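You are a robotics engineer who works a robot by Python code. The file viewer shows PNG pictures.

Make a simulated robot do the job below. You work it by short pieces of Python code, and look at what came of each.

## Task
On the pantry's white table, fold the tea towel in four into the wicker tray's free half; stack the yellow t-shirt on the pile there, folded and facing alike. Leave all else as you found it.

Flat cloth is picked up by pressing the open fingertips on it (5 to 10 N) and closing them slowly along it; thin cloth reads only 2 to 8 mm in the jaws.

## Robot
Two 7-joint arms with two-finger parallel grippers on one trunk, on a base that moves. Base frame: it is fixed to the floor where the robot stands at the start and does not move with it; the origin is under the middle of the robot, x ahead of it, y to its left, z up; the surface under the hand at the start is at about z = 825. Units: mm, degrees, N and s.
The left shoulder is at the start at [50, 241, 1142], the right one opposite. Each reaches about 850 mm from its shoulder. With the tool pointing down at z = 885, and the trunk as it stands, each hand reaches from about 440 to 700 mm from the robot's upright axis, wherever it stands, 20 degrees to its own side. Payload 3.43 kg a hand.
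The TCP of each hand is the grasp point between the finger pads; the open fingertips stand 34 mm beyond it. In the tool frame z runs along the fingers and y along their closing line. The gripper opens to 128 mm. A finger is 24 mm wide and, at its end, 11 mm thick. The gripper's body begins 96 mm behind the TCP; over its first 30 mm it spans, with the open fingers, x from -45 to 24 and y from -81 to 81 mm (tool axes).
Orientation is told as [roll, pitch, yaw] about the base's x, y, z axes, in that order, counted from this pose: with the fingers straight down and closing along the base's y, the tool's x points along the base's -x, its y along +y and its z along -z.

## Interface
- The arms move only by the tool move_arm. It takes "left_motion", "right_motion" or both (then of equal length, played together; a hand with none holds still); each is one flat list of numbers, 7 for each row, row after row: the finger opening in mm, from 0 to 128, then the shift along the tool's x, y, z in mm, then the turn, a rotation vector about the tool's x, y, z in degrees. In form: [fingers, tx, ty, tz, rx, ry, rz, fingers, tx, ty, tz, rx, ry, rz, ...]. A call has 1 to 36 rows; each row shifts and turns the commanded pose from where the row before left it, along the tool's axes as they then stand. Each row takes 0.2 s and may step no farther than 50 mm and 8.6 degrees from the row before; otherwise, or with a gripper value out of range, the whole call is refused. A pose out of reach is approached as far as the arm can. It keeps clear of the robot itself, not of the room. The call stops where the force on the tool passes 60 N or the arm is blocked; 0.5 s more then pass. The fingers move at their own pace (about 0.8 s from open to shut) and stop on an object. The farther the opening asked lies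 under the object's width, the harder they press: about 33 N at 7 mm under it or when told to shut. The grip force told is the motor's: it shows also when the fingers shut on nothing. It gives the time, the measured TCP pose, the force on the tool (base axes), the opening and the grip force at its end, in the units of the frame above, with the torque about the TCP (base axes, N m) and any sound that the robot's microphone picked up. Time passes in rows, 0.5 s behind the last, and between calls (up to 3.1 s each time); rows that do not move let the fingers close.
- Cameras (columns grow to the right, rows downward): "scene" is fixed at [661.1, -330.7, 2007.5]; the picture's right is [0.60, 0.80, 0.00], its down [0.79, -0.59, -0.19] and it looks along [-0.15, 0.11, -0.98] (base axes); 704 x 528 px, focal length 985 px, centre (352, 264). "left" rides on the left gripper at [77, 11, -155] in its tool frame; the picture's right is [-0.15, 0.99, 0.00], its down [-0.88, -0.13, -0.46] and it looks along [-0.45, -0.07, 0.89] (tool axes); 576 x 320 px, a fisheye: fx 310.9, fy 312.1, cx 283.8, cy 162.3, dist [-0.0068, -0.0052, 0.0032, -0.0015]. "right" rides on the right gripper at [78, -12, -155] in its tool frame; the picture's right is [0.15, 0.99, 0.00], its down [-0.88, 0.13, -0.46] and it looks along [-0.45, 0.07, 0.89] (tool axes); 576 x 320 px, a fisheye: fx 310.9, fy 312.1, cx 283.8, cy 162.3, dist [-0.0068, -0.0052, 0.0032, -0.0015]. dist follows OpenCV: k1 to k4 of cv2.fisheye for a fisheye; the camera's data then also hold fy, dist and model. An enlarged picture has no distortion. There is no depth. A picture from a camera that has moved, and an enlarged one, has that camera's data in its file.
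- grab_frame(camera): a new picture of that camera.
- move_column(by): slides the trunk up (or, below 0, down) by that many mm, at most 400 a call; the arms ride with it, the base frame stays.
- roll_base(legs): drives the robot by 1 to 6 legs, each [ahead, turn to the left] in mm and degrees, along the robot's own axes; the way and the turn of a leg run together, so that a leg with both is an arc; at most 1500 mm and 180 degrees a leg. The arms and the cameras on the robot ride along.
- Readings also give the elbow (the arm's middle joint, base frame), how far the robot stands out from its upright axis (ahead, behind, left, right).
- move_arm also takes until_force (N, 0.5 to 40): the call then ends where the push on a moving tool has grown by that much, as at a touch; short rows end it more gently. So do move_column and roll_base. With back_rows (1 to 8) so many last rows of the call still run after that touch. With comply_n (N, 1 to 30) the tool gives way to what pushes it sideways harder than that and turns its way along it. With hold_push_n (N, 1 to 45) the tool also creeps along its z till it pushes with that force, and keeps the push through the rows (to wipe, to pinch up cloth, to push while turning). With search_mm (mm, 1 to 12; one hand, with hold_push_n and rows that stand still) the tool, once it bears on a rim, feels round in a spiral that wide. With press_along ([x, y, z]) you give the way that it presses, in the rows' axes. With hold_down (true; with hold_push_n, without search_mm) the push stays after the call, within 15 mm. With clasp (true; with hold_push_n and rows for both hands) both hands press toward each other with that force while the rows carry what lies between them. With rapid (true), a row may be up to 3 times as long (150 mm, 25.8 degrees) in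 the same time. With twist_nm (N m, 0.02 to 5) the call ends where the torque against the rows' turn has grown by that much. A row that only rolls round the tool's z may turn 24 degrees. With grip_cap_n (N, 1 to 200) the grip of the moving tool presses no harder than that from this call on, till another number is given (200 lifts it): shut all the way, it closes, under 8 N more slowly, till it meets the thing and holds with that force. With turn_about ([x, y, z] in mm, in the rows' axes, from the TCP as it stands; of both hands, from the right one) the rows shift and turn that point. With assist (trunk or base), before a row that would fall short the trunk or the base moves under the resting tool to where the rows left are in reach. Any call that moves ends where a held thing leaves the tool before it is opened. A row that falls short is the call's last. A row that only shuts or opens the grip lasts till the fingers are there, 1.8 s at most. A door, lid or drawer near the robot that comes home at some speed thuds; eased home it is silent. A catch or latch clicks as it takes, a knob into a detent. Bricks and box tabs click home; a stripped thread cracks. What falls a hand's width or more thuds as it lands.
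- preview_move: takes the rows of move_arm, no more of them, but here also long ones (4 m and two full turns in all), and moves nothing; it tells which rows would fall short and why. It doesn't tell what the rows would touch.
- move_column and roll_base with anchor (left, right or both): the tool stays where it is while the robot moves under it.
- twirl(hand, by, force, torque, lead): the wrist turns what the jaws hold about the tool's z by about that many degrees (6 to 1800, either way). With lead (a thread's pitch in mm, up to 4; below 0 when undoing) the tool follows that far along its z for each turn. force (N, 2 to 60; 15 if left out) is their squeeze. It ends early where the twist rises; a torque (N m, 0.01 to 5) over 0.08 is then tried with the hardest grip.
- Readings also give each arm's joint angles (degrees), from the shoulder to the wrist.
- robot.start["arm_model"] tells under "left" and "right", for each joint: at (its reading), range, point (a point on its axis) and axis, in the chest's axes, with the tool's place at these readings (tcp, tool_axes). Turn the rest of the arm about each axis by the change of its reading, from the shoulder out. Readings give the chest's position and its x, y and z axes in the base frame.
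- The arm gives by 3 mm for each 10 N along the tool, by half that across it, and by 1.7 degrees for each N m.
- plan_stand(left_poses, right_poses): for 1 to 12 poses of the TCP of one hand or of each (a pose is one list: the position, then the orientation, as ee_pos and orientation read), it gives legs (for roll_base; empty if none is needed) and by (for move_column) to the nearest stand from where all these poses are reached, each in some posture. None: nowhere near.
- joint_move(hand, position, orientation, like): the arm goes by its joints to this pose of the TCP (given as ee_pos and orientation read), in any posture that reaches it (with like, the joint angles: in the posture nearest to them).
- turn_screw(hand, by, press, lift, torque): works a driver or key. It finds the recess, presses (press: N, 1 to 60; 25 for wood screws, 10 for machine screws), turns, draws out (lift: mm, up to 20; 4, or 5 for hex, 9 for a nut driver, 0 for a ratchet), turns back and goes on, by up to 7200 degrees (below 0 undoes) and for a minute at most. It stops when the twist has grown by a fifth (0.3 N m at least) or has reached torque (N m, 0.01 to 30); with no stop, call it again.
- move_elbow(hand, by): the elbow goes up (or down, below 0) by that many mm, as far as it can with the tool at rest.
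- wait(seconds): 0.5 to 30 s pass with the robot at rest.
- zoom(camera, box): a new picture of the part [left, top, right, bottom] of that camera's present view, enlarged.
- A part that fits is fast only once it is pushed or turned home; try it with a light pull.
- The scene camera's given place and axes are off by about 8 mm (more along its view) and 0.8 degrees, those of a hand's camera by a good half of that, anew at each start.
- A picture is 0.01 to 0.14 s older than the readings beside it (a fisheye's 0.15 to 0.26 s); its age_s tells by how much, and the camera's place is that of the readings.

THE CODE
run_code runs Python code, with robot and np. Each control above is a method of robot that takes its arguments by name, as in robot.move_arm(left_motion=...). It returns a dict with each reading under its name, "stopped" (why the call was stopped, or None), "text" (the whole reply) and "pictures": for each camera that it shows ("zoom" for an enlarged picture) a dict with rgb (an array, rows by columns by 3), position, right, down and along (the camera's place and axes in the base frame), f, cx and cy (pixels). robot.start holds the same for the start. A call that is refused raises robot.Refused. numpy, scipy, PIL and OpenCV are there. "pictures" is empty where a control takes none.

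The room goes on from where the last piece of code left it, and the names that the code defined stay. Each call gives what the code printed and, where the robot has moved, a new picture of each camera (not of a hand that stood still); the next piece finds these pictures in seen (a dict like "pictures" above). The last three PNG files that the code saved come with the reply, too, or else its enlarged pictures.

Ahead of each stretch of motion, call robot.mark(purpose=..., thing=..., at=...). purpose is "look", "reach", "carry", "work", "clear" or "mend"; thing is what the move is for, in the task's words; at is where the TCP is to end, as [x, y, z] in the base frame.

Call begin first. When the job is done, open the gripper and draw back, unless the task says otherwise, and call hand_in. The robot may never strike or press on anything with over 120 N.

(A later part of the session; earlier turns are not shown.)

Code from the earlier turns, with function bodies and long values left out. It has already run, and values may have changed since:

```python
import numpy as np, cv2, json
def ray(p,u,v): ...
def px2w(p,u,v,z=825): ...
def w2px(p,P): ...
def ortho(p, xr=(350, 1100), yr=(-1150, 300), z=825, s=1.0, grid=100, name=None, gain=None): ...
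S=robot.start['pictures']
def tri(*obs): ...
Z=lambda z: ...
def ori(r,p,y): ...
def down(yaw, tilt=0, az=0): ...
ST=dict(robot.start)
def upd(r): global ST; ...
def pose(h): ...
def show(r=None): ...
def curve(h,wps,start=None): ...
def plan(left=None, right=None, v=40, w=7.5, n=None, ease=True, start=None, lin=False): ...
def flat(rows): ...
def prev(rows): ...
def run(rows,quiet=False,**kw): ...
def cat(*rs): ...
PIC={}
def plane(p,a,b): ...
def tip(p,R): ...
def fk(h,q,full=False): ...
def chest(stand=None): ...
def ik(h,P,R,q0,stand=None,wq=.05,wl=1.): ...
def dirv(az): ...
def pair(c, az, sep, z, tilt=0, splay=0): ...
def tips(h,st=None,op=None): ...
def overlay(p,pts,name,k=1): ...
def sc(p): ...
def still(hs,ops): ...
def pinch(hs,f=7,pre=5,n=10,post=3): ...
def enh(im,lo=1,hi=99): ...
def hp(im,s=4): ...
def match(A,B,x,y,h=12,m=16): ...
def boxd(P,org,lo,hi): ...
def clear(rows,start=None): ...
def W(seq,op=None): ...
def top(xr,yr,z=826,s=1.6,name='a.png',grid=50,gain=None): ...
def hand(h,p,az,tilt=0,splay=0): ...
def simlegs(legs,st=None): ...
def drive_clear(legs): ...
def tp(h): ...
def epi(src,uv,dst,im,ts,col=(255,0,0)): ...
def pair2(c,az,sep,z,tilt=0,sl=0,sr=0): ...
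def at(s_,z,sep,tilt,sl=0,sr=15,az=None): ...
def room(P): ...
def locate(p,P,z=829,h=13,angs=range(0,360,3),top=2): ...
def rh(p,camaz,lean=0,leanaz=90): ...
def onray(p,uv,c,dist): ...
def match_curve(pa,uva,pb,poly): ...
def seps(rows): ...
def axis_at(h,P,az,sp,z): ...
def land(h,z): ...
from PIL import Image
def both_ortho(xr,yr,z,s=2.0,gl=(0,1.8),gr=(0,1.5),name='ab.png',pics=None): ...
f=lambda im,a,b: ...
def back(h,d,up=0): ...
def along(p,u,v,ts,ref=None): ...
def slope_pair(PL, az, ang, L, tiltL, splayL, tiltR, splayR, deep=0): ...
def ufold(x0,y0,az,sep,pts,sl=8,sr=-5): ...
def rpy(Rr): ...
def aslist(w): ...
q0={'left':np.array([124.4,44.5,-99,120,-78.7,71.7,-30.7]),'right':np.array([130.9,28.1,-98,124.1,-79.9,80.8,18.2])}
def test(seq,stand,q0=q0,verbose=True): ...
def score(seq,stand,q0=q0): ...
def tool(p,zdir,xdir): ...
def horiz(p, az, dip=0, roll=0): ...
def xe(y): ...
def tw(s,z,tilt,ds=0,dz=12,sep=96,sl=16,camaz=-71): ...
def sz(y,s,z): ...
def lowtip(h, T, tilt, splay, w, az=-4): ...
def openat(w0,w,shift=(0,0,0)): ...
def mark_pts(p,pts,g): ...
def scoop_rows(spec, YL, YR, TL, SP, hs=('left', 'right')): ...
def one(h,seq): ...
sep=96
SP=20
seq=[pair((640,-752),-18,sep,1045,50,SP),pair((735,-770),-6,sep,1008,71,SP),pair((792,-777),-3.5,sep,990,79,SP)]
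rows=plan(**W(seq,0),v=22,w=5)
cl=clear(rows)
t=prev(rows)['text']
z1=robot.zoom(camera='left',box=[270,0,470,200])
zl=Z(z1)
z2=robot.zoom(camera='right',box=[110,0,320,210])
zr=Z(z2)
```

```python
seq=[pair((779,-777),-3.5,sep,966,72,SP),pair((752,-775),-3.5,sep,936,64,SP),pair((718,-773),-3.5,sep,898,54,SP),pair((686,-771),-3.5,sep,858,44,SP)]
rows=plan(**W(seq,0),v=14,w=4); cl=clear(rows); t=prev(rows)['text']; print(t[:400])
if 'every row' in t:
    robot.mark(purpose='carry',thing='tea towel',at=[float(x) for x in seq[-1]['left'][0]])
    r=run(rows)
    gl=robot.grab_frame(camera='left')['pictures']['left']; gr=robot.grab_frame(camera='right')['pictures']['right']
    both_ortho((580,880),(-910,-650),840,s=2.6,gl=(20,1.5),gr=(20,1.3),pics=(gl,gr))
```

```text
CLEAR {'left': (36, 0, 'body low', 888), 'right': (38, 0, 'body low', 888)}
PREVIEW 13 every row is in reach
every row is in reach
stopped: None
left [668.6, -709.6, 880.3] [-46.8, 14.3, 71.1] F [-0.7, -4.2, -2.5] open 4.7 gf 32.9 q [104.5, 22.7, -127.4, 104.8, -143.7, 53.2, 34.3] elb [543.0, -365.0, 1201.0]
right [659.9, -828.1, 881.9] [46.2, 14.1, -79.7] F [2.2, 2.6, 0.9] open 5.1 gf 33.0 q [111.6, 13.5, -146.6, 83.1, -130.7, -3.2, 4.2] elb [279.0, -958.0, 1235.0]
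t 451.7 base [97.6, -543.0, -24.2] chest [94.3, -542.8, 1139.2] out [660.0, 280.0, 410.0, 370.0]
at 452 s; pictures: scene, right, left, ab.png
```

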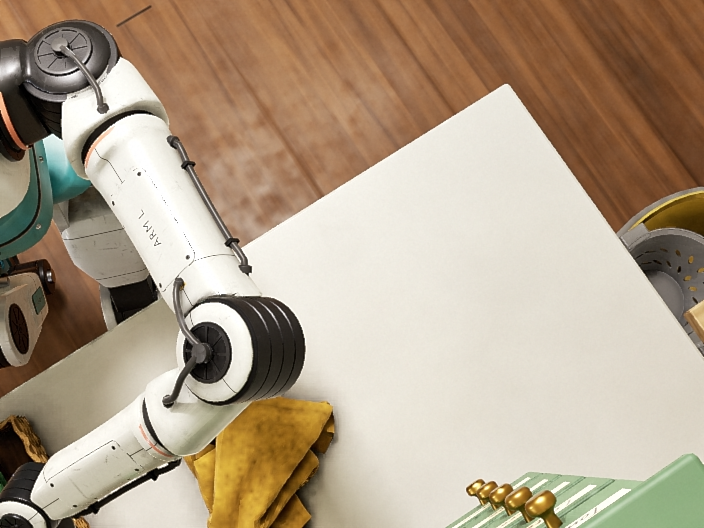

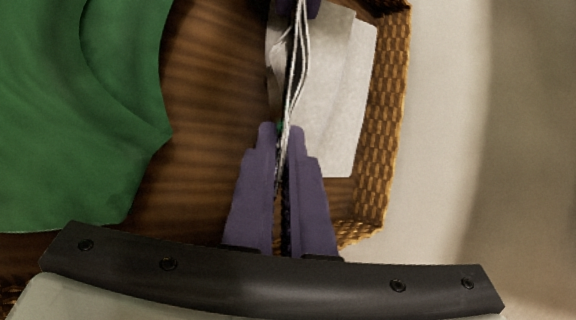

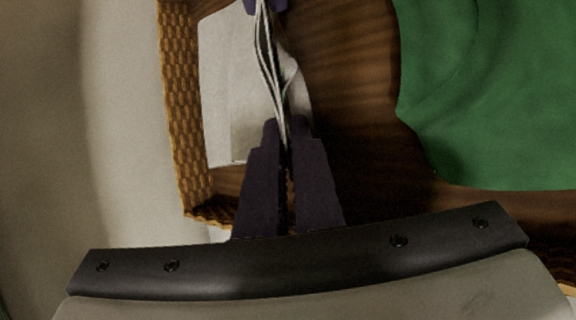

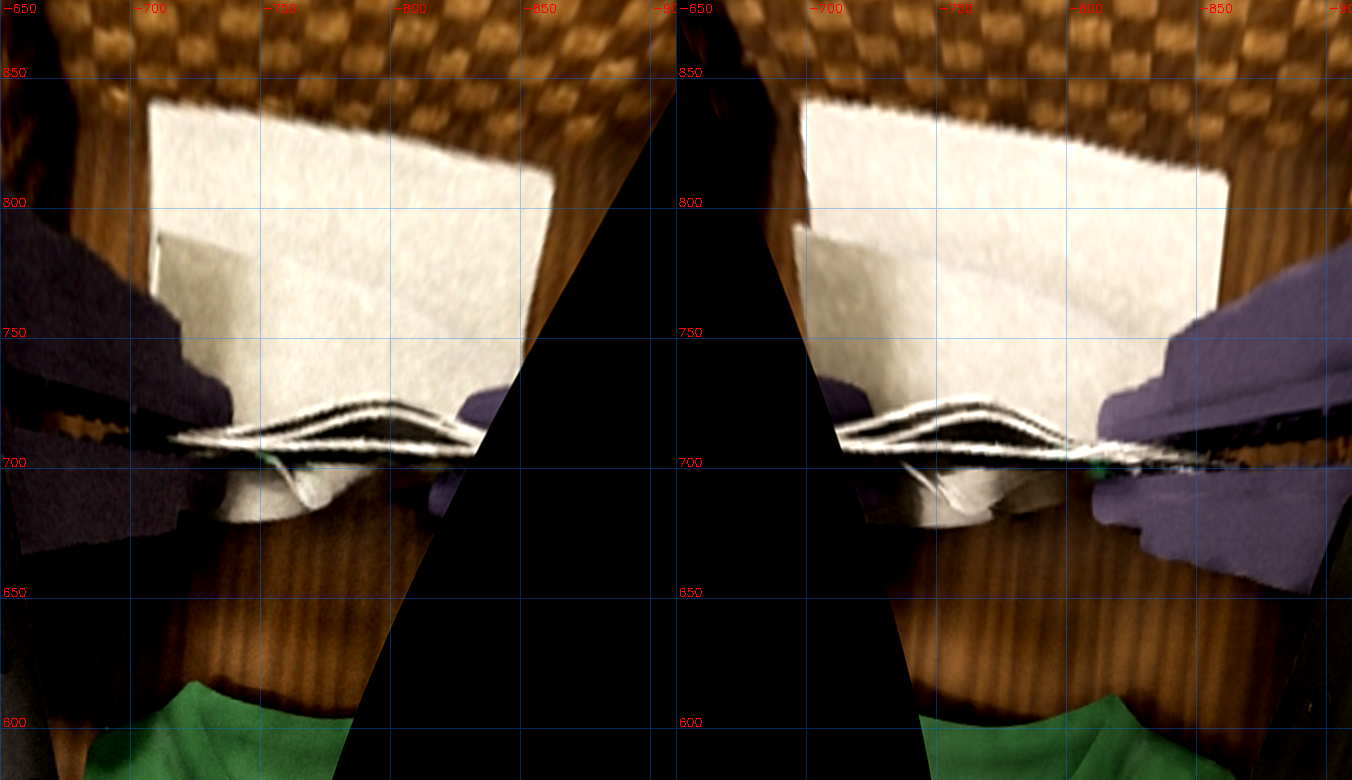

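```python
e=pair((664,-770),-1.5,sep,851,44,SP)
rows1=plan(**W([e],0),v=8,w=4)
e2={h:openat(e[h],40) for h in e}
rows2=plan(**W([e2],42),v=8,w=4,start=e)
for h in e: rows2[h][:,0]=42; rows1[h][-1,0]=42
rows=cat(rows1,rows2); cl=clear(rows); t=prev(rows)['text']; print(t[:300])
if 'every row' in t:
    robot.mark(purpose='carry',thing='tea towel',at=[float(x) for x in e['left'][0]])
    r=run(rows)
    gl=robot.grab_frame(camera='left')['pictures']['left']; gr=robot.grab_frame(camera='right')['pictures']['right']
    Image.fromarray(np.hstack([f(gl['rgb'][:220,130:440],10,1.7),f(gr['rgb'][:220,130:440],10,1.4)])).resize((1550,550),Image.LANCZOS).save('c.png')
```

```text
CLEAR {'left': (120, 8, 'body low', 881), 'right': (117, 8, 'body low', 881)}
PREVIEW 9 every row is in reach
every row is in reach
stopped: None
left [658.6, -708.1, 886.3] [-45.3, 14.3, 74.8] F [-1.7, 0.1, -4.4] open 41.7 gf 0.0 q [105.1, 21.6, -125.7, 105.9, -139.7, 57.1, 35.1] elb [541.0, -371.0, 1205.0]
right [654.5, -831.0, 887.8] [45.3, 14.2, -77.2] F [-0.5, -2.0, 0.4] open 41.7 gf 0.1 q [112.6, 14.2, -147.2, 82.7, -151.2, -6.9, 23.0] elb [275.0, -961.0, 1241.0]
t 453.9 base [97.6, -543.0, -24.2] chest [94.4, -542.7, 1139.9] out [670.0, 280.0, 410.0, 380.0]
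at 454 s; pictures: scene, right, left, c.png
```

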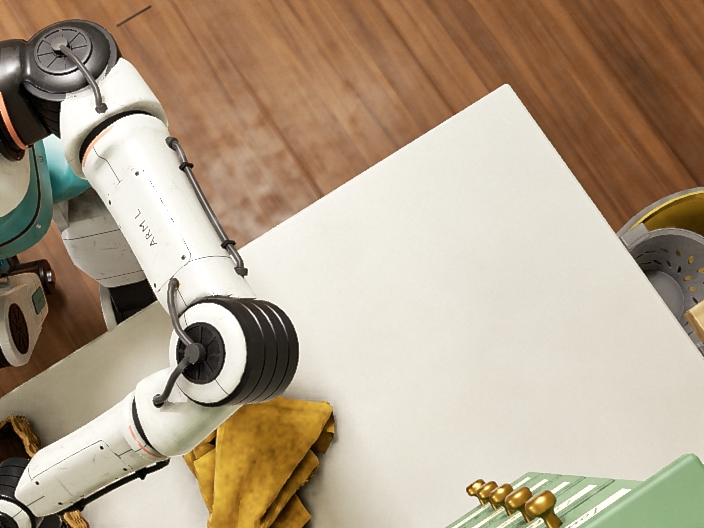

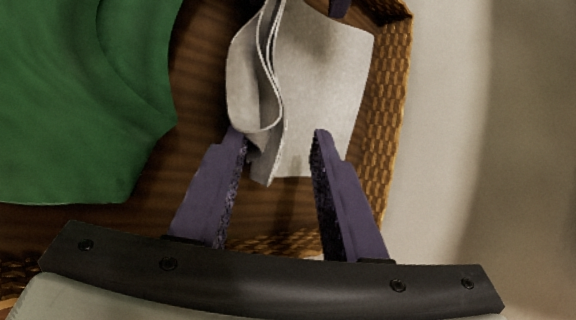

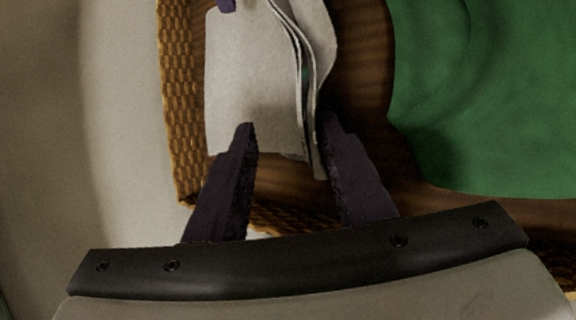

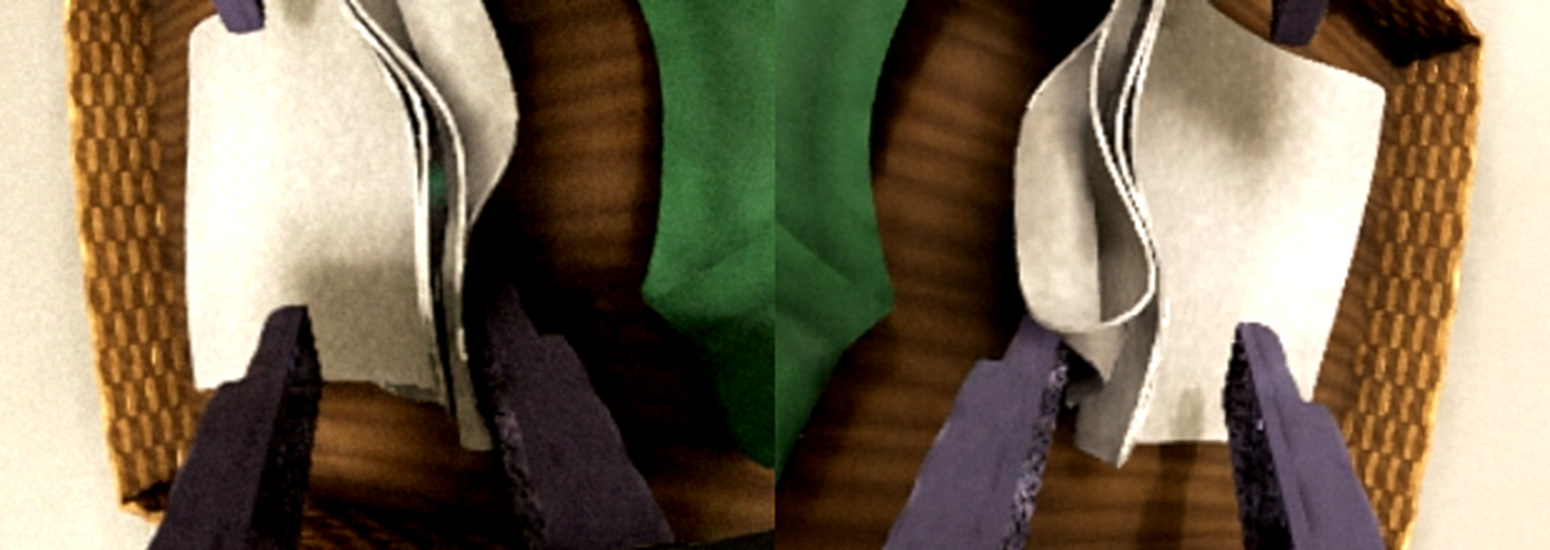

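```python
e3={h:openat(e[h],42,(-32,6 if h=='left' else -8,20)) for h in e}
e4={h:openat(e[h],42,(-60,22 if h=='left' else -20,75)) for h in e}
rows=plan(**W([e3,e4],42),v=14,w=4); cl=clear(rows); t=prev(rows)['text']; print(t[:300])
if 'every row' in t:
    robot.mark(purpose='clear',thing='tea towel',at=[float(x) for x in e4['left'][0]])
    r=run(rows)
    gl=robot.grab_frame(camera='left')['pictures']['left']; gr=robot.grab_frame(camera='right')['pictures']['right']
    both_ortho((580,880),(-910,-650),842,s=2.6,gl=(20,1.5),gr=(20,1.3),pics=(gl,gr))
```

```text
CLEAR {'left': (120, 8, 'body low', 896), 'right': (115, 8, 'body low', 898)}
PREVIEW 9 right hand would fall short: row 7, 9 (row 7: joint 3, 5 at its end (1 is at the shoulder); short by 16.0 mm and 1.0 degrees; another posture of the arm reaches the last pose; with assist the robot looks for a place from which the rows are in reach)
right hand would fall short: row 7, 9 (row 7: joint 3, 5 at its end (1 is at the shoulder); short by 16.0 mm and 1.0 degrees; another posture of the arm reaches the last pose; with assist the robot looks for a place from which the rows are in reach)
at 454 s; pictures: scene
```

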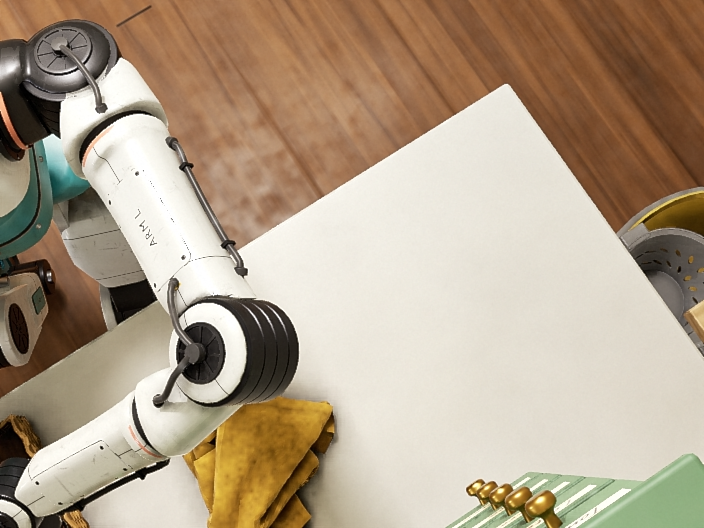

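```python
tR=tp('right'); tL=tp('left'); print(tL,tR)
def okp(rows): 
    t=prev(rows)['text']; return 'every row' in t
for sp3,sp4,tl4 in [(14,4,36),(10,0,34)]:
    e3={'left':hand('left',tL+np.array([-32,6,20]),-1.5,43,19),'right':hand('right',tR+np.array([-32,-10,20]),-1.5,42,sp3)}
    e4={'left':hand('left',tL+np.array([-55,34,78]),-1.5,tl4,12),'right':hand('right',tR+np.array([-55,-45,78]),-1.5,tl4,sp4)}
    rows=plan(**W([e3,e4],42),v=14,w=4); cl=clear(rows)
    if okp(rows): break
else: rows=None
if rows:
    robot.mark(purpose='clear',thing='tea towel',at=[float(x) for x in e4['left'][0]])
    r=run(rows)
    gl=robot.grab_frame(camera='left')['pictures']['left']; gr=robot.grab_frame(camera='right')['pictures']['right']
    both_ortho((580,880),(-910,-650),842,s=2.6,gl=(20,1.5),gr=(20,1.3),pics=(gl,gr))
```

```text
[ 680.37295557 -720.13680819  863.1255819 ] [ 676.76686916 -819.9249575   864.61530739]
CLEAR {'left': (97, 9, 'body low', 896), 'right': (90, 9, 'body low', 899)}
PREVIEW 10 right hand would fall short: row 3, 4, 5, 6, 7, 8, 9, 10 (row 3: joint 3, 5 at its end (1 is at the shoulder); short by 14.0 mm and 3.0 degrees; another posture of the arm reaches the last pose; with assist the robot looks for a place from which the rows are in reach)
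CLEAR {'left': (91, 9, 'body low', 896), 'right': (84, 9, 'body low', 899)}
PREVIEW 10 right hand would fall short: row 2, 3, 4, 5, 6, 7, 8, 9, 10 (row 2: joint 3, 5 at its end (1 is at the shoulder); short by 6.0 mm and 2.0 degrees; another posture of the arm reaches the last pose; with assist the robot looks for a place from which the rows are in reach)
at 454 s; pictures: scene
```

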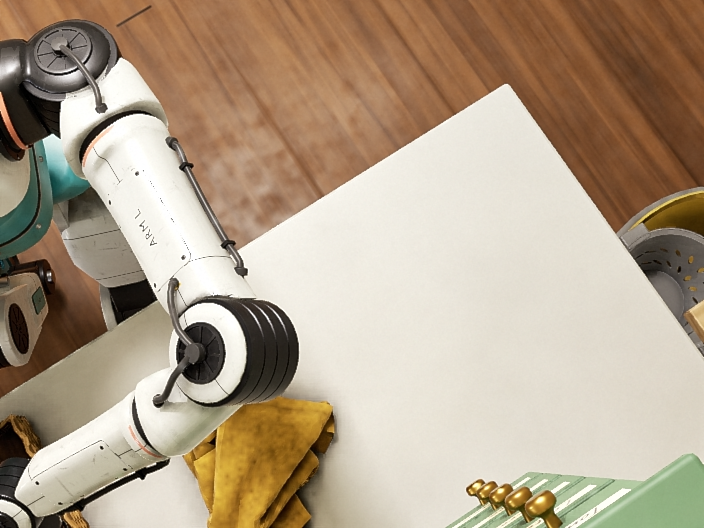

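```python
for sp3,tl3,sp4,tl4 in [(20,43,22,34),(22,43,28,36),(20,40,20,26),(24,44,32,42)]:
    e3={'left':hand('left',tL+np.array([-32,6,20]),-1.5,43,19),'right':hand('right',tR+np.array([-32,-8,20]),-1.5,tl3,sp3)}
    e4={'left':hand('left',tL+np.array([-55,24,78]),-1.5,36,16),'right':hand('right',tR+np.array([-55,-16,78]),-1.5,tl4,sp4)}
    rows=plan(**W([e3,e4],42),v=14,w=4); cl=clear(rows)
    if okp(rows): break
else: rows=None
if rows:
    robot.mark(purpose='clear',thing='tea towel',at=[float(x) for x in e4['left'][0]])
    r=run(rows)
    gl=robot.grab_frame(camera='left')['pictures']['left']; gr=robot.grab_frame(camera='right')['pictures']['right']
    both_ortho((580,880),(-910,-650),842,s=2.6,gl=(20,1.5),gr=(20,1.3),pics=(gl,gr))
```

```text
CLEAR {'left': (96, 8, 'body low', 896), 'right': (85, 8, 'body low', 898)}
PREVIEW 9 right hand would fall short: row 5, 6, 7, 8 (row 5: joint 3, 5 at its end (1 is at the shoulder); short by 14.0 mm and 3.0 degrees; another posture of the arm reaches the last pose; with assist the robot looks for a place from which the rows are in reach)
CLEAR {'left': (96, 8, 'body low', 896), 'right': (93, 8, 'body low', 898)}
PREVIEW 9 right hand would fall short: row 5, 6, 7, 9 (row 5: joint 3, 5 at its end (1 is at the shoulder); short by 9.0 mm and 1.0 degrees; another posture of the arm reaches the last pose; with assist the robot looks for a place from which the rows are in reach)
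CLEAR {'left': (96, 8, 'body low', 897), 'right': (65, 8, 'body low', 899)}
PREVIEW 9 right hand would fall short: row 3, 4, 5, 6, 7, 8 (row 3: joint 3, 5 at its end (1 is at the shoulder); short by 8.0 mm and 2.0 degrees; another posture of the arm reaches the last pose; with assist the robot looks for a place from which the rows are in reach)
CLEAR {'left': (96, 8, 'body low', 896), 'right': (108, 8, 'body low', 897)}
PREVIEW 9 every row is in reach
stopped: None
left [605.9, -686.5, 967.8] [-37.1, 12.9, 79.0] F [-1.3, 0.3, -4.6] open 41.7 gf 0.0 q [118.0, 25.1, -118.4, 114.9, -115.1, 63.5, 26.3] elb [523.0, -344.0, 1266.0]
right [601.8, -853.6, 964.5] [47.0, 23.3, -68.9] F [0.9, -1.9, 0.5] open 41.7 gf 0.1 q [122.0, 27.3, -147.3, 88.5, -162.2, -24.9, 30.2] elb [212.0, -1005.0, 1274.0]
t 456.3 base [97.6, -543.0, -24.2] chest [94.4, -542.7, 1139.3] out [630.0, 280.0, 420.0, 440.0]
at 456 s; pictures: scene, right, left, ab.png
```

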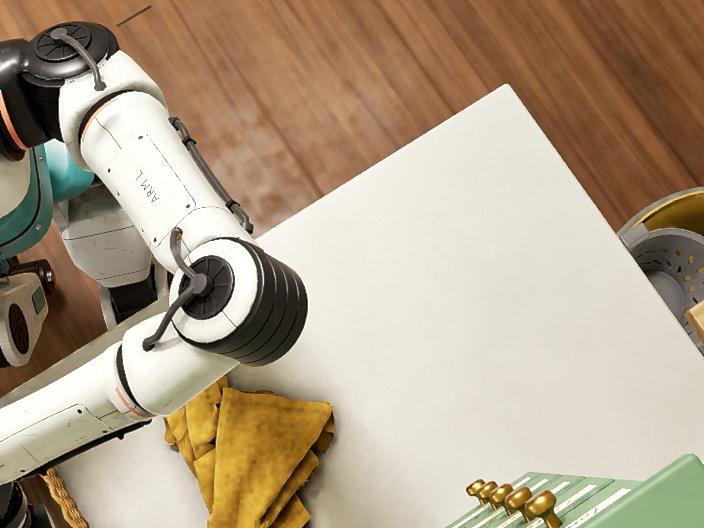

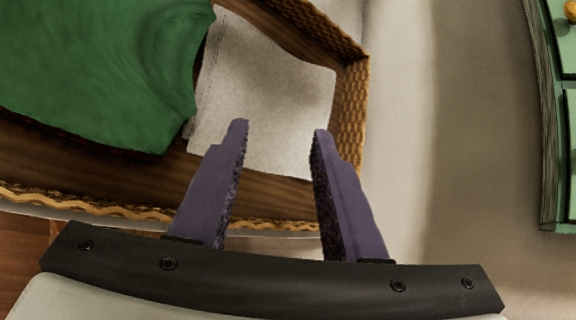

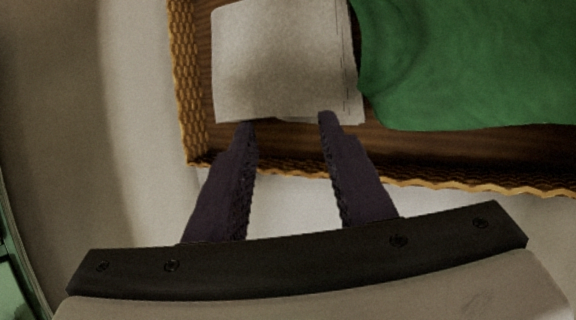

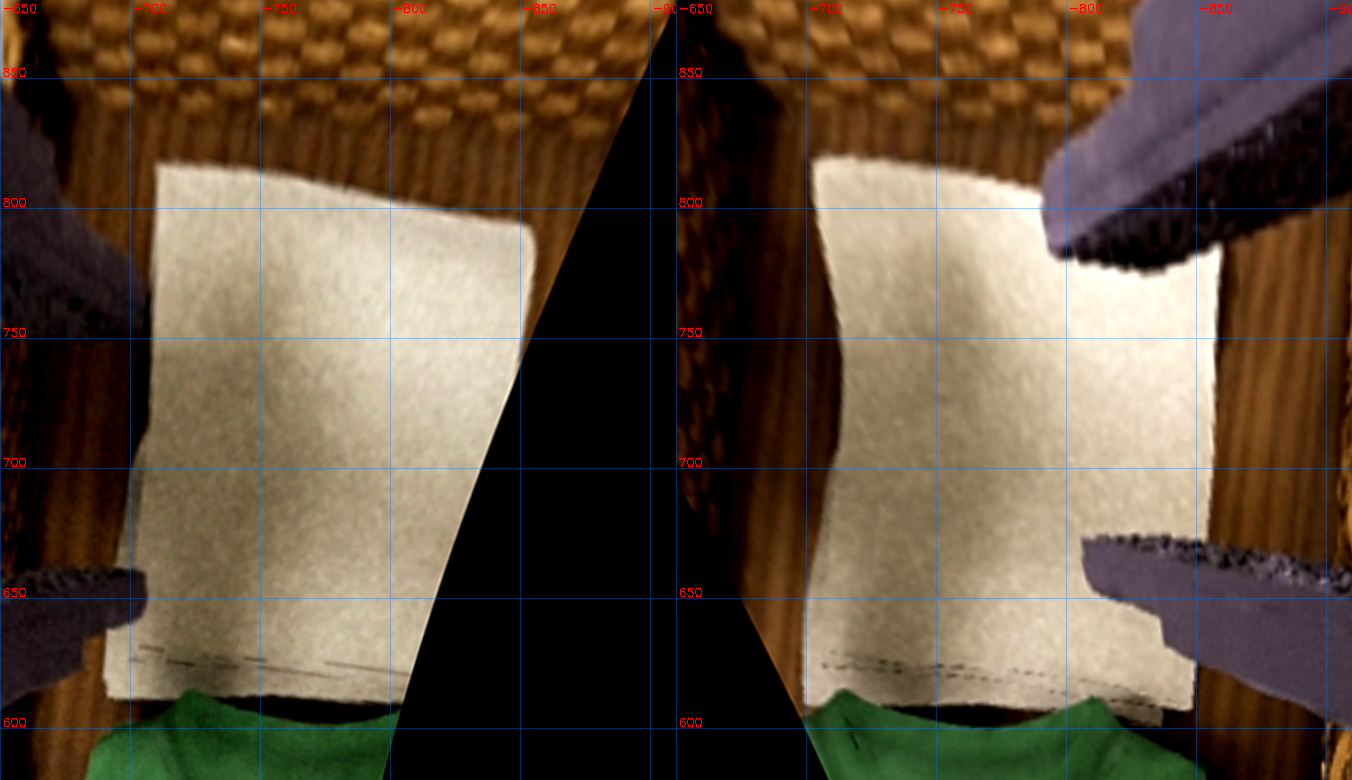

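```python
PIC['towL']=seen['left']; PIC['towR']=seen['right']
z1=robot.zoom(camera='left',box=[200,0,390,150]); zl=Z(z1)
z2=robot.zoom(camera='right',box=[160,0,360,200]); zr=Z(z2)
Image.fromarray(np.hstack([f(zl['rgb'],10,1.8),f(zr['rgb'],10,1.4)])).resize((1536,768),Image.LANCZOS).save('c.png')
print([k for k in PIC]); 
ortho(sc(S['scene']),(430,760),(-600,-290),z=845,s=3,grid=50,name='a.png')
```

```text
['look1', 'scene1', 'r2', 'l2', 'shirt_r2', 'p1r', 'p1l', 'r3', 'r4', 'l4', 'r5', 'l5', 'l6', 'r6', 'zs', 'zr', 'zl', 'zlA', 'zlB', 'g1', 'c2a', 'c2s', 'zA', 'zB', 'hang2', 'm1L', 'm1R', 'm3L', 'q4s', 'trL', 'trR', 'towL', 'towR']
at 456 s; pictures: c.png, a.png
```

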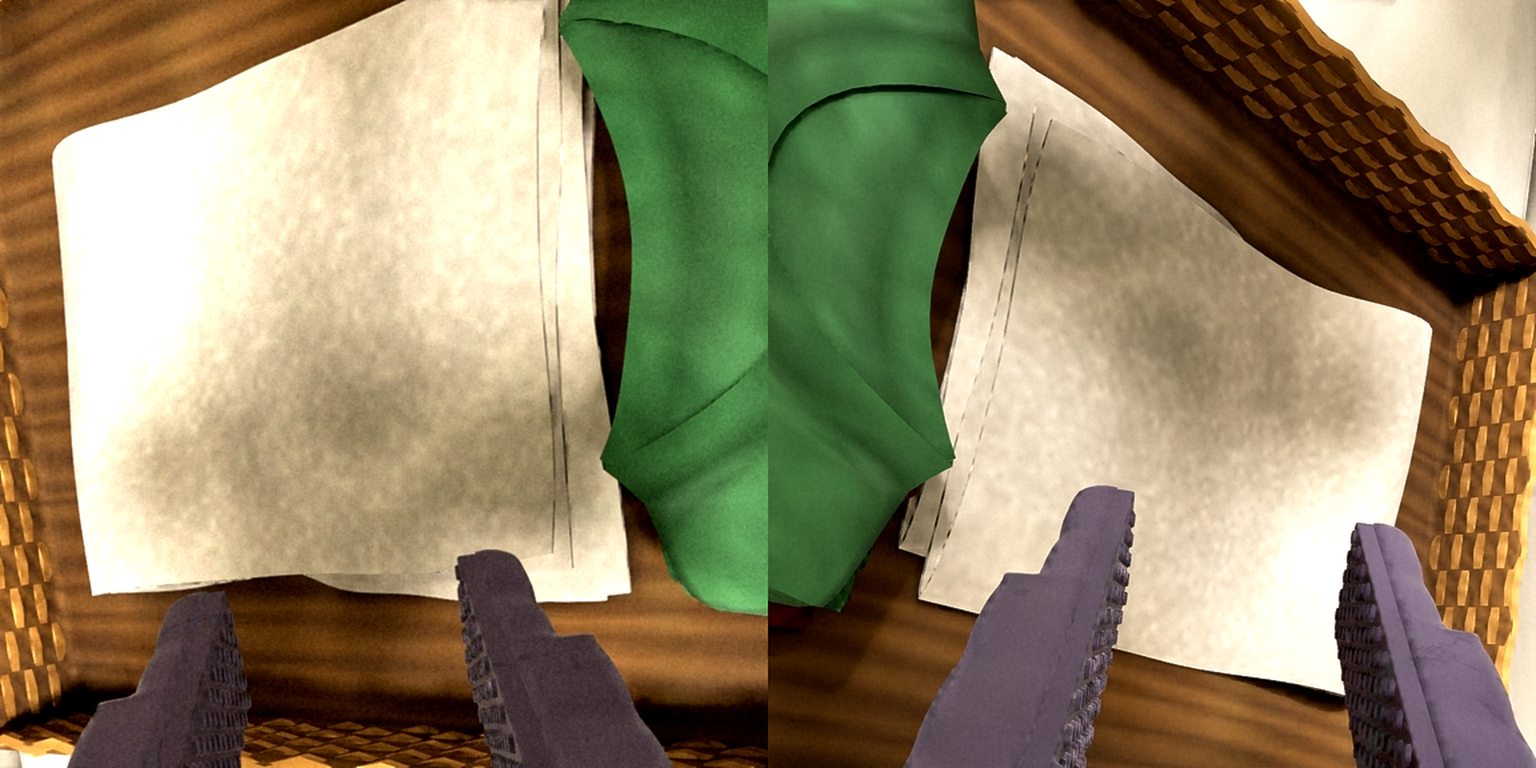

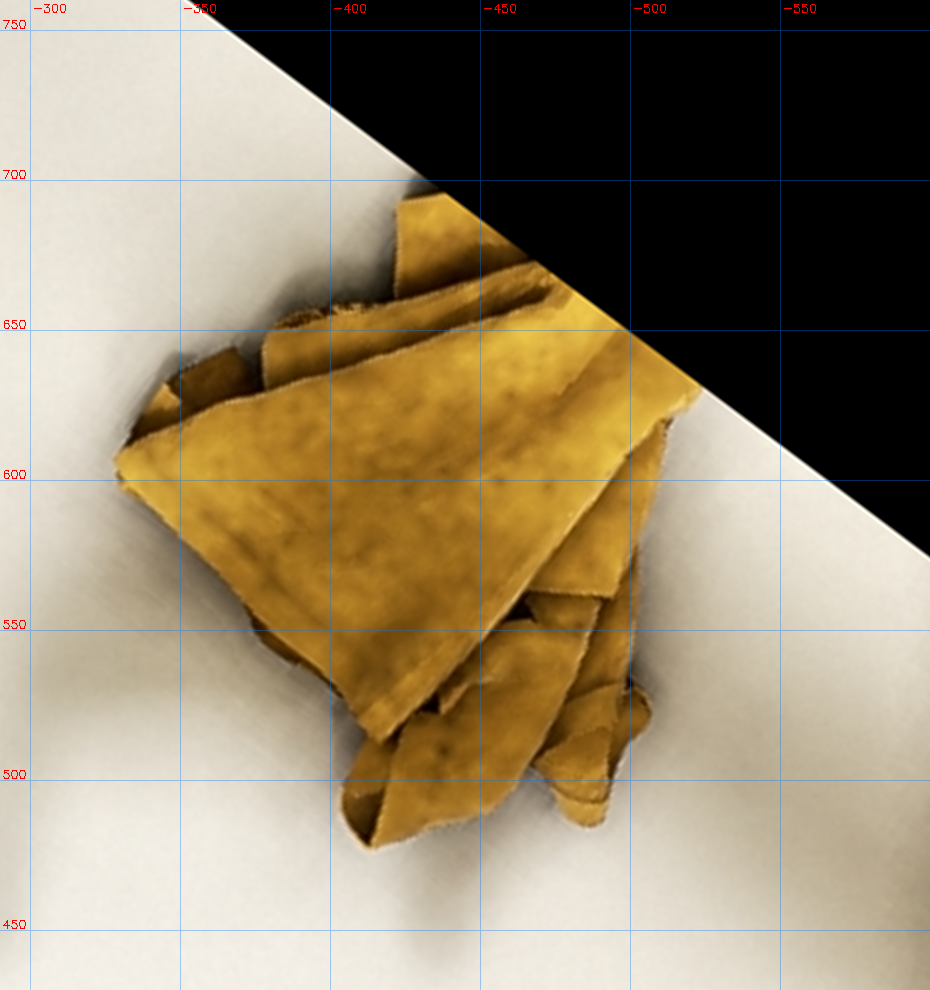

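```python
st=tuple(ST['robot x, y, heading'])
def rel(a,l,st=st):
    return np.array(st[:2])+dirv(st[2])[:2]*a+dirv(st[2]+90)[:2]*l
pR=hand('right',(*rel(490,-150),1070),st[2],18,4); pL=hand('left',(*rel(480,150),1070),st[2],18,4)
qR=np.array(ST['right_joint angles']); qt,e_,el,wr=ik('right',*pR,q0['right'],st); print(qt,e_,el,wr)
print(fk('right',qR))
for u in np.linspace(0,1,6):
    o=fk('right',qR+(qt-qR)*u); print(u,o[0].round() if isinstance(o,tuple) else o)
rowsL=plan(left=[(*pL,60)],v=35,w=7); print(okp(rowsL),clear(rowsL))
```

```text
[124.  40. -98. 104. -76.  86. -27.] 0.1 [  159. -1038.  1279.] [ 399. -864. 1326.]
(array([ 590.44337861,  -75.11739343, -174.78947836]), array([[-0.65260444,  0.68549359,  0.32281579],
       [ 0.64622428,  0.28110509,  0.70948957],
       [ 0.39560655,  0.67162691, -0.62643161]]))
0.0 [ 590.  -75. -175.]
0.2 [651. -63. -98.]
0.4 [673. -87. -54.]
0.6000000000000001 [ 649. -115.  -43.]
0.8 [ 579. -134.  -46.]
1.0 [ 478. -151.  -38.]
PREVIEW 7 every row is in reach
CLEAR {'left': (73, 6, 'body low', 1005)}
True {'left': (73, 6, 'body low', 1005)}
at 456 s; pictures: scene
```

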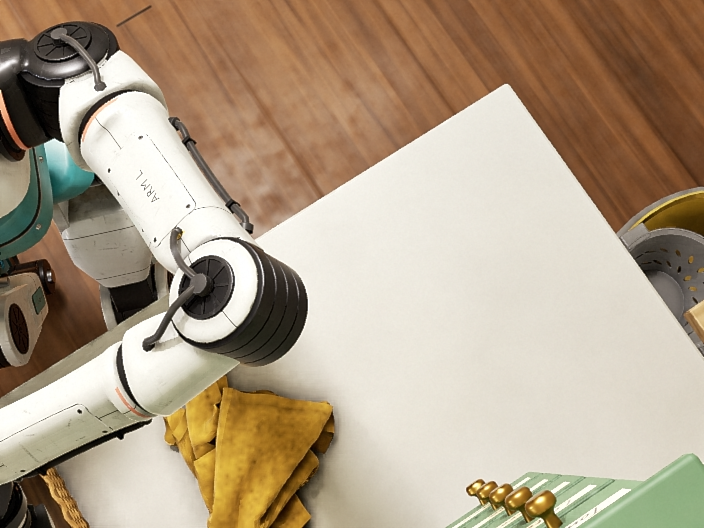

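```python
legs=[[-115,-4],[0,-53],[-318,0],[0,77]]
print(drive_clear(legs))
robot.mark(purpose='clear',thing='tea towel',at=[540,-305,965])
r=robot.roll_base(legs=legs); upd(r); print(r['stopped']); show()
```

```text
drive ends [ -54.2 -178.    -4.2] clear 101
101.44996145289946
None
left [477.1, -140.2, 967.4] [-37.2, 12.8, 98.7] F [-1.8, 1.0, -3.0] open 41.7 gf 0.1 q [117.8, 25.0, -118.3, 114.9, -115.4, 63.7, 26.3] elb [284.0, 153.0, 1265.0]
right [529.3, -298.6, 963.7] [46.8, 23.4, -49.2] F [2.3, -1.3, 1.9] open 41.7 gf 0.0 q [121.9, 27.1, -147.4, 88.3, -162.0, -25.2, 30.2] elb [214.0, -572.0, 1273.0]
t 465.0 base [-51.9, -178.0, -4.6] chest [-53.2, -177.1, 1139.3] out [630.0, 280.0, 420.0, 440.0]
at 465 s; pictures: scene, right, left
```

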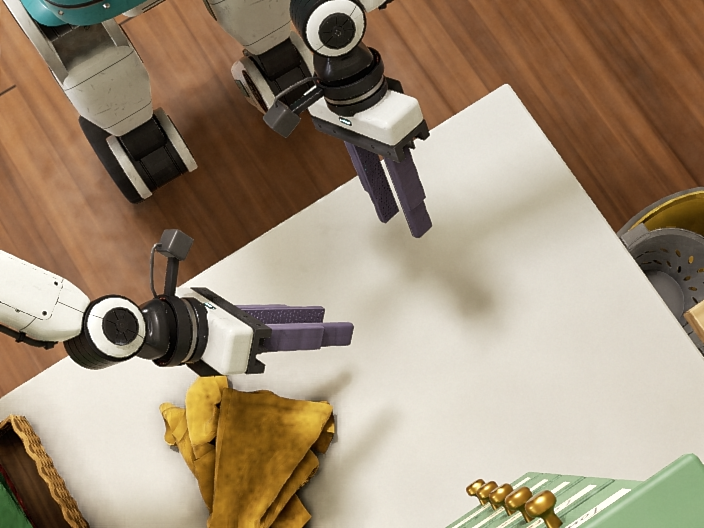

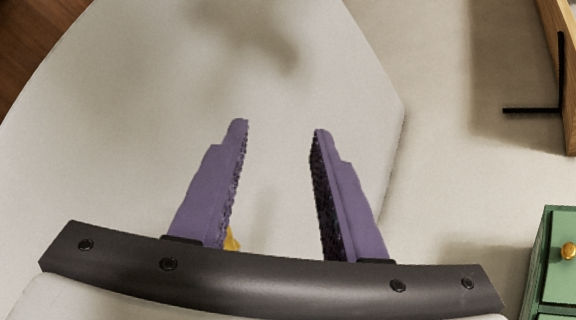

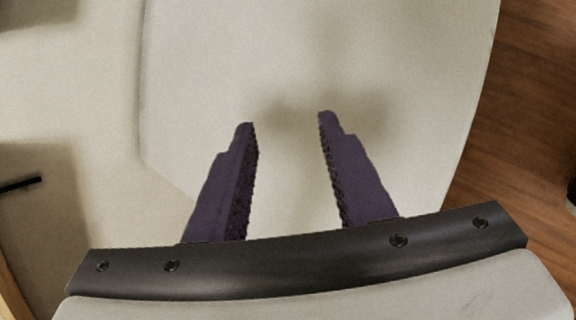

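```python
z=robot.zoom(camera='scene',box=[140,360,360,528]); zs=Z(z); PIC['heap']=zs
Image.fromarray(f(zs['rgb'],0,1.15)).resize((1408,1056),Image.LANCZOS).save('a.png')
z=robot.zoom(camera='scene',box=[150,372,270,462]); zs2=Z(z); PIC['heap2']=zs2
Image.fromarray(f(zs2['rgb'],0,1.2)).resize((1408,1056),Image.LANCZOS).save('b.png')
p=PIC['shirt_r2']; print(p['rgb'].shape,p['position']); Image.fromarray(f(p['rgb'],0,1.15)).resize((1152,1152),Image.LANCZOS).save('c.png')
```

```text
(576, 576, 3) [ 523.  -222.  1215.7]
at 465 s; pictures: a.png, b.png, c.png
```

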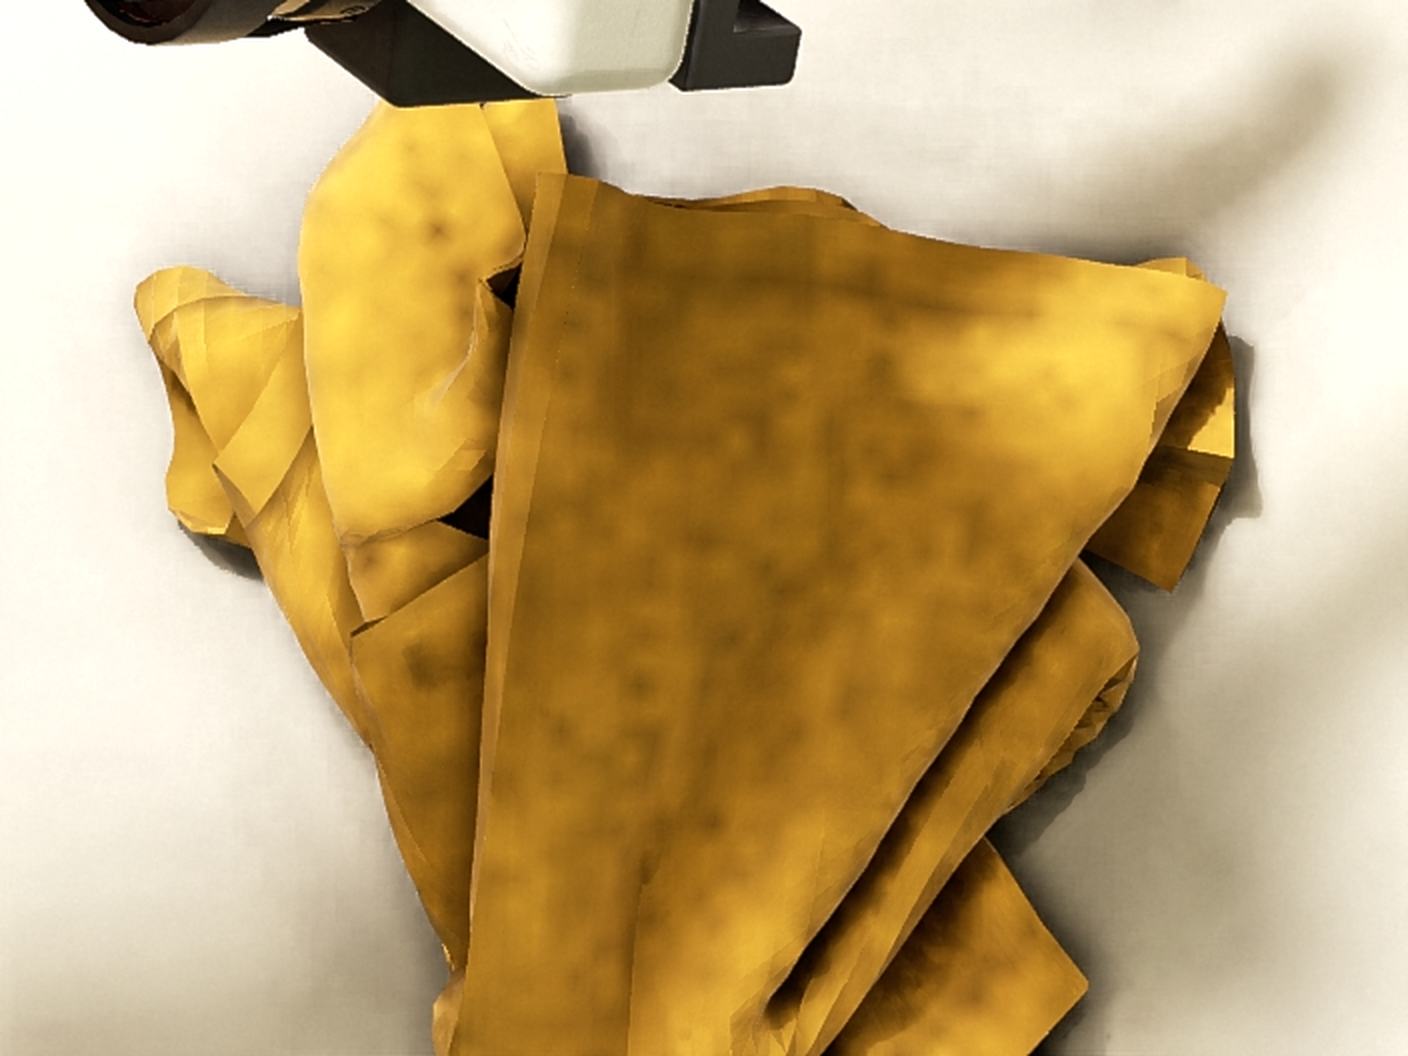

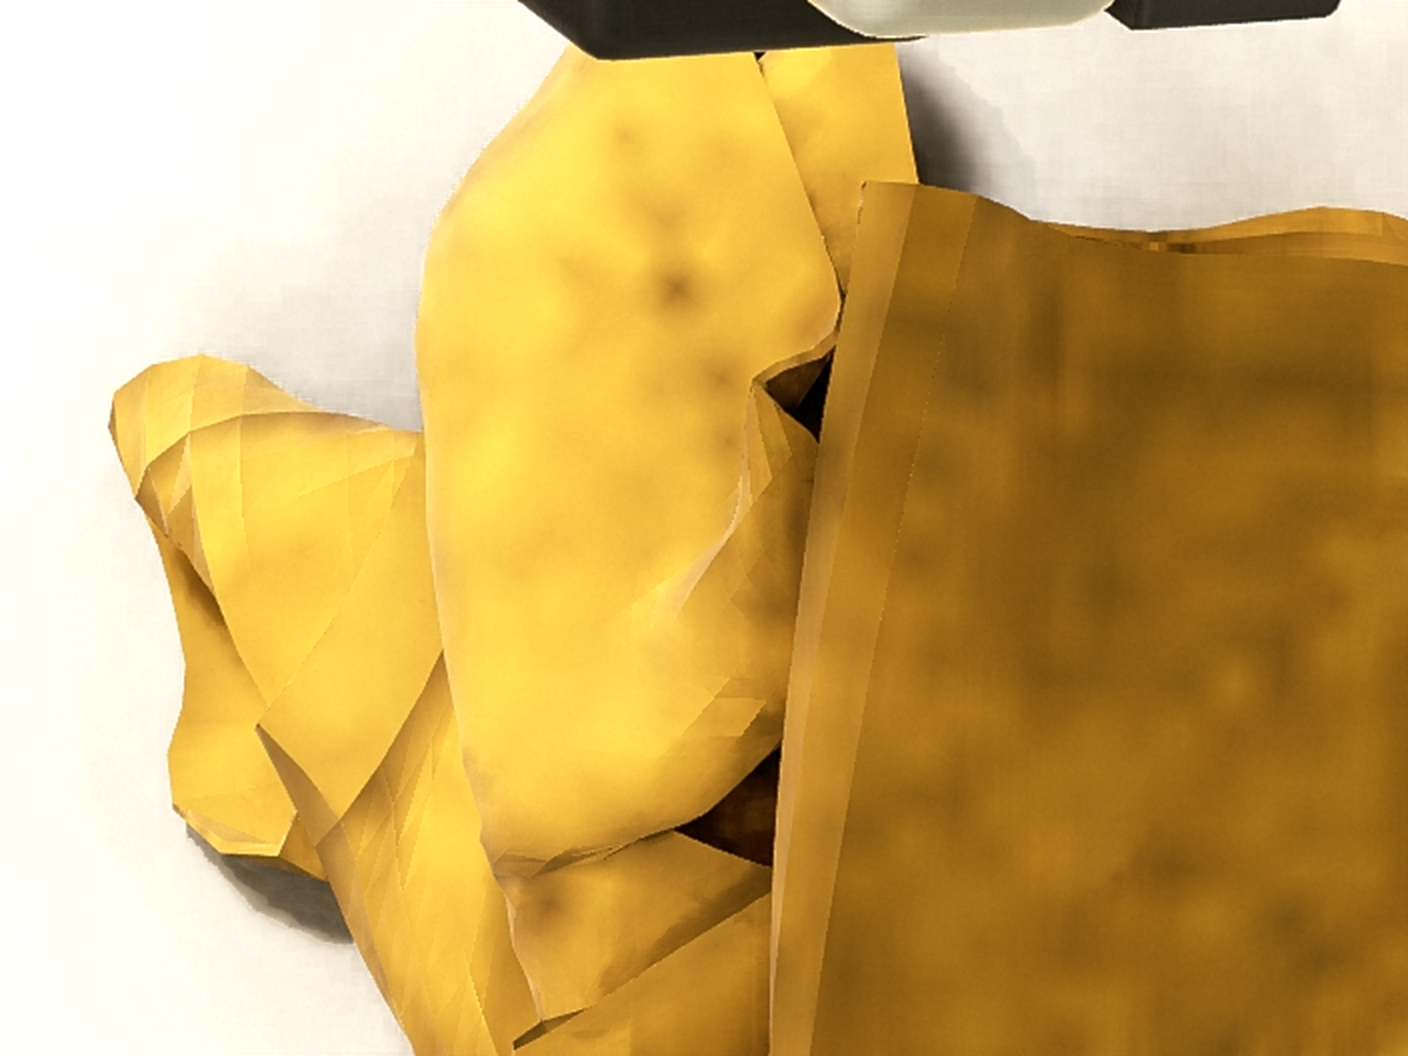

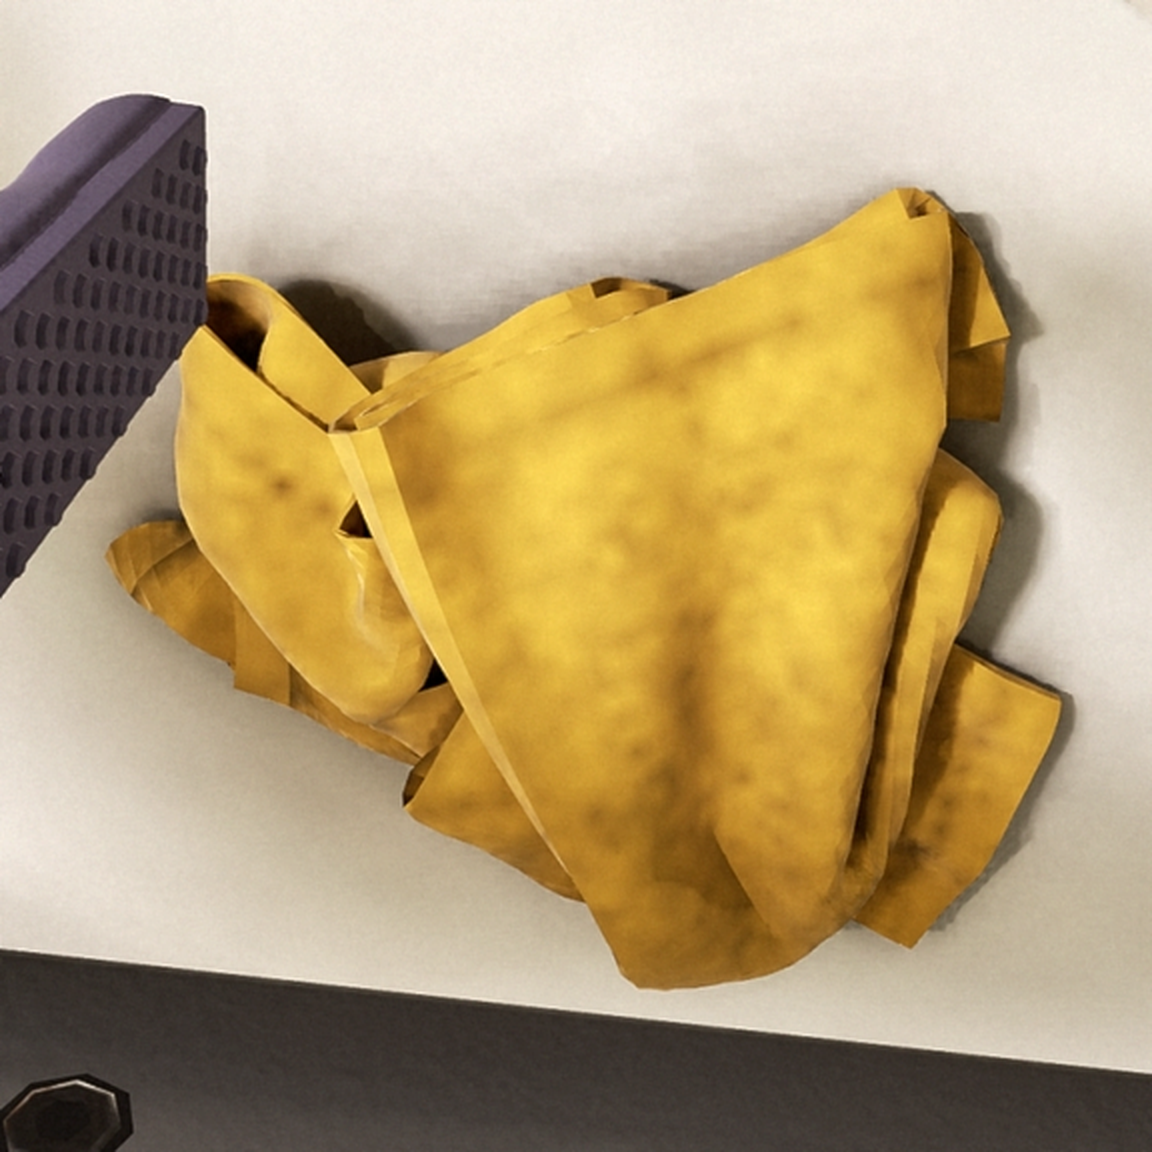

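```python
st=tuple(ST['robot x, y, heading']); ch=np.array(ST['chest position']); CA=np.array(ST['chest axes']).T
pR=hand('right',(515,-385,965),45,8,-14)
qR=np.array(ST['right_joint angles']); qt,e_,el,wr=ik('right',*pR,q0['right'],st); print(qt,e_,el,wr)
for u in np.linspace(0,1,6):
    o=fk('right',qR+(qt-qR)*u); print(round(u,1),(ch+CA@(o[0]+34*o[1][:,2])).round())
```

```text
[ 112.   29. -107.   86.  -85.   79.  -84.] 0.2 [ 230. -576. 1241.] [ 443. -365. 1224.]
0.0 [ 542. -275.  942.]
0.2 [ 624. -278.  997.]
0.4 [ 666. -316. 1021.]
0.6 [ 659. -358. 1009.]
0.8 [ 604. -381.  980.]
1.0 [ 511. -381.  964.]
at 465 s; pictures: none, as the robot has not moved
```

```python
robot.mark(purpose='reach',thing='yellow t-shirt',at=[float(x) for x in pR[0]])
r=robot.joint_move(hand='right',position=[float(x) for x in pR[0]],orientation=[float(x) for x in rpy(pR[1])],like=[float(x) for x in qt]); upd(r); print(r['stopped']); show()
g=robot.grab_frame(camera='right')['pictures']['right']; PIC['heapR']=g
Image.fromarray(g['rgb']).resize((1152,640),Image.LANCZOS).save('a.png')
```

```text
None
left [477.2, -139.7, 967.4] [-37.2, 12.8, 98.7] F [-2.2, -0.6, -4.4] open 41.7 gf 0.2 q [117.8, 25.0, -118.3, 114.9, -115.4, 63.7, 26.3] elb [283.0, 154.0, 1265.0]
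right [505.8, -382.2, 997.8] [8.1, -13.7, -47.1] F [2.5, 0.4, 1.6] open 41.7 gf 0.0 q [111.2, 29.1, -105.9, 84.9, -85.6, 79.9, -84.0] elb [230.0, -575.0, 1236.0]
t 467.9 base [-51.9, -177.9, -4.6] chest [-53.2, -176.8, 1139.3] out [610.0, 280.0, 420.0, 440.0]
at 468 s; pictures: scene, right, a.png
```

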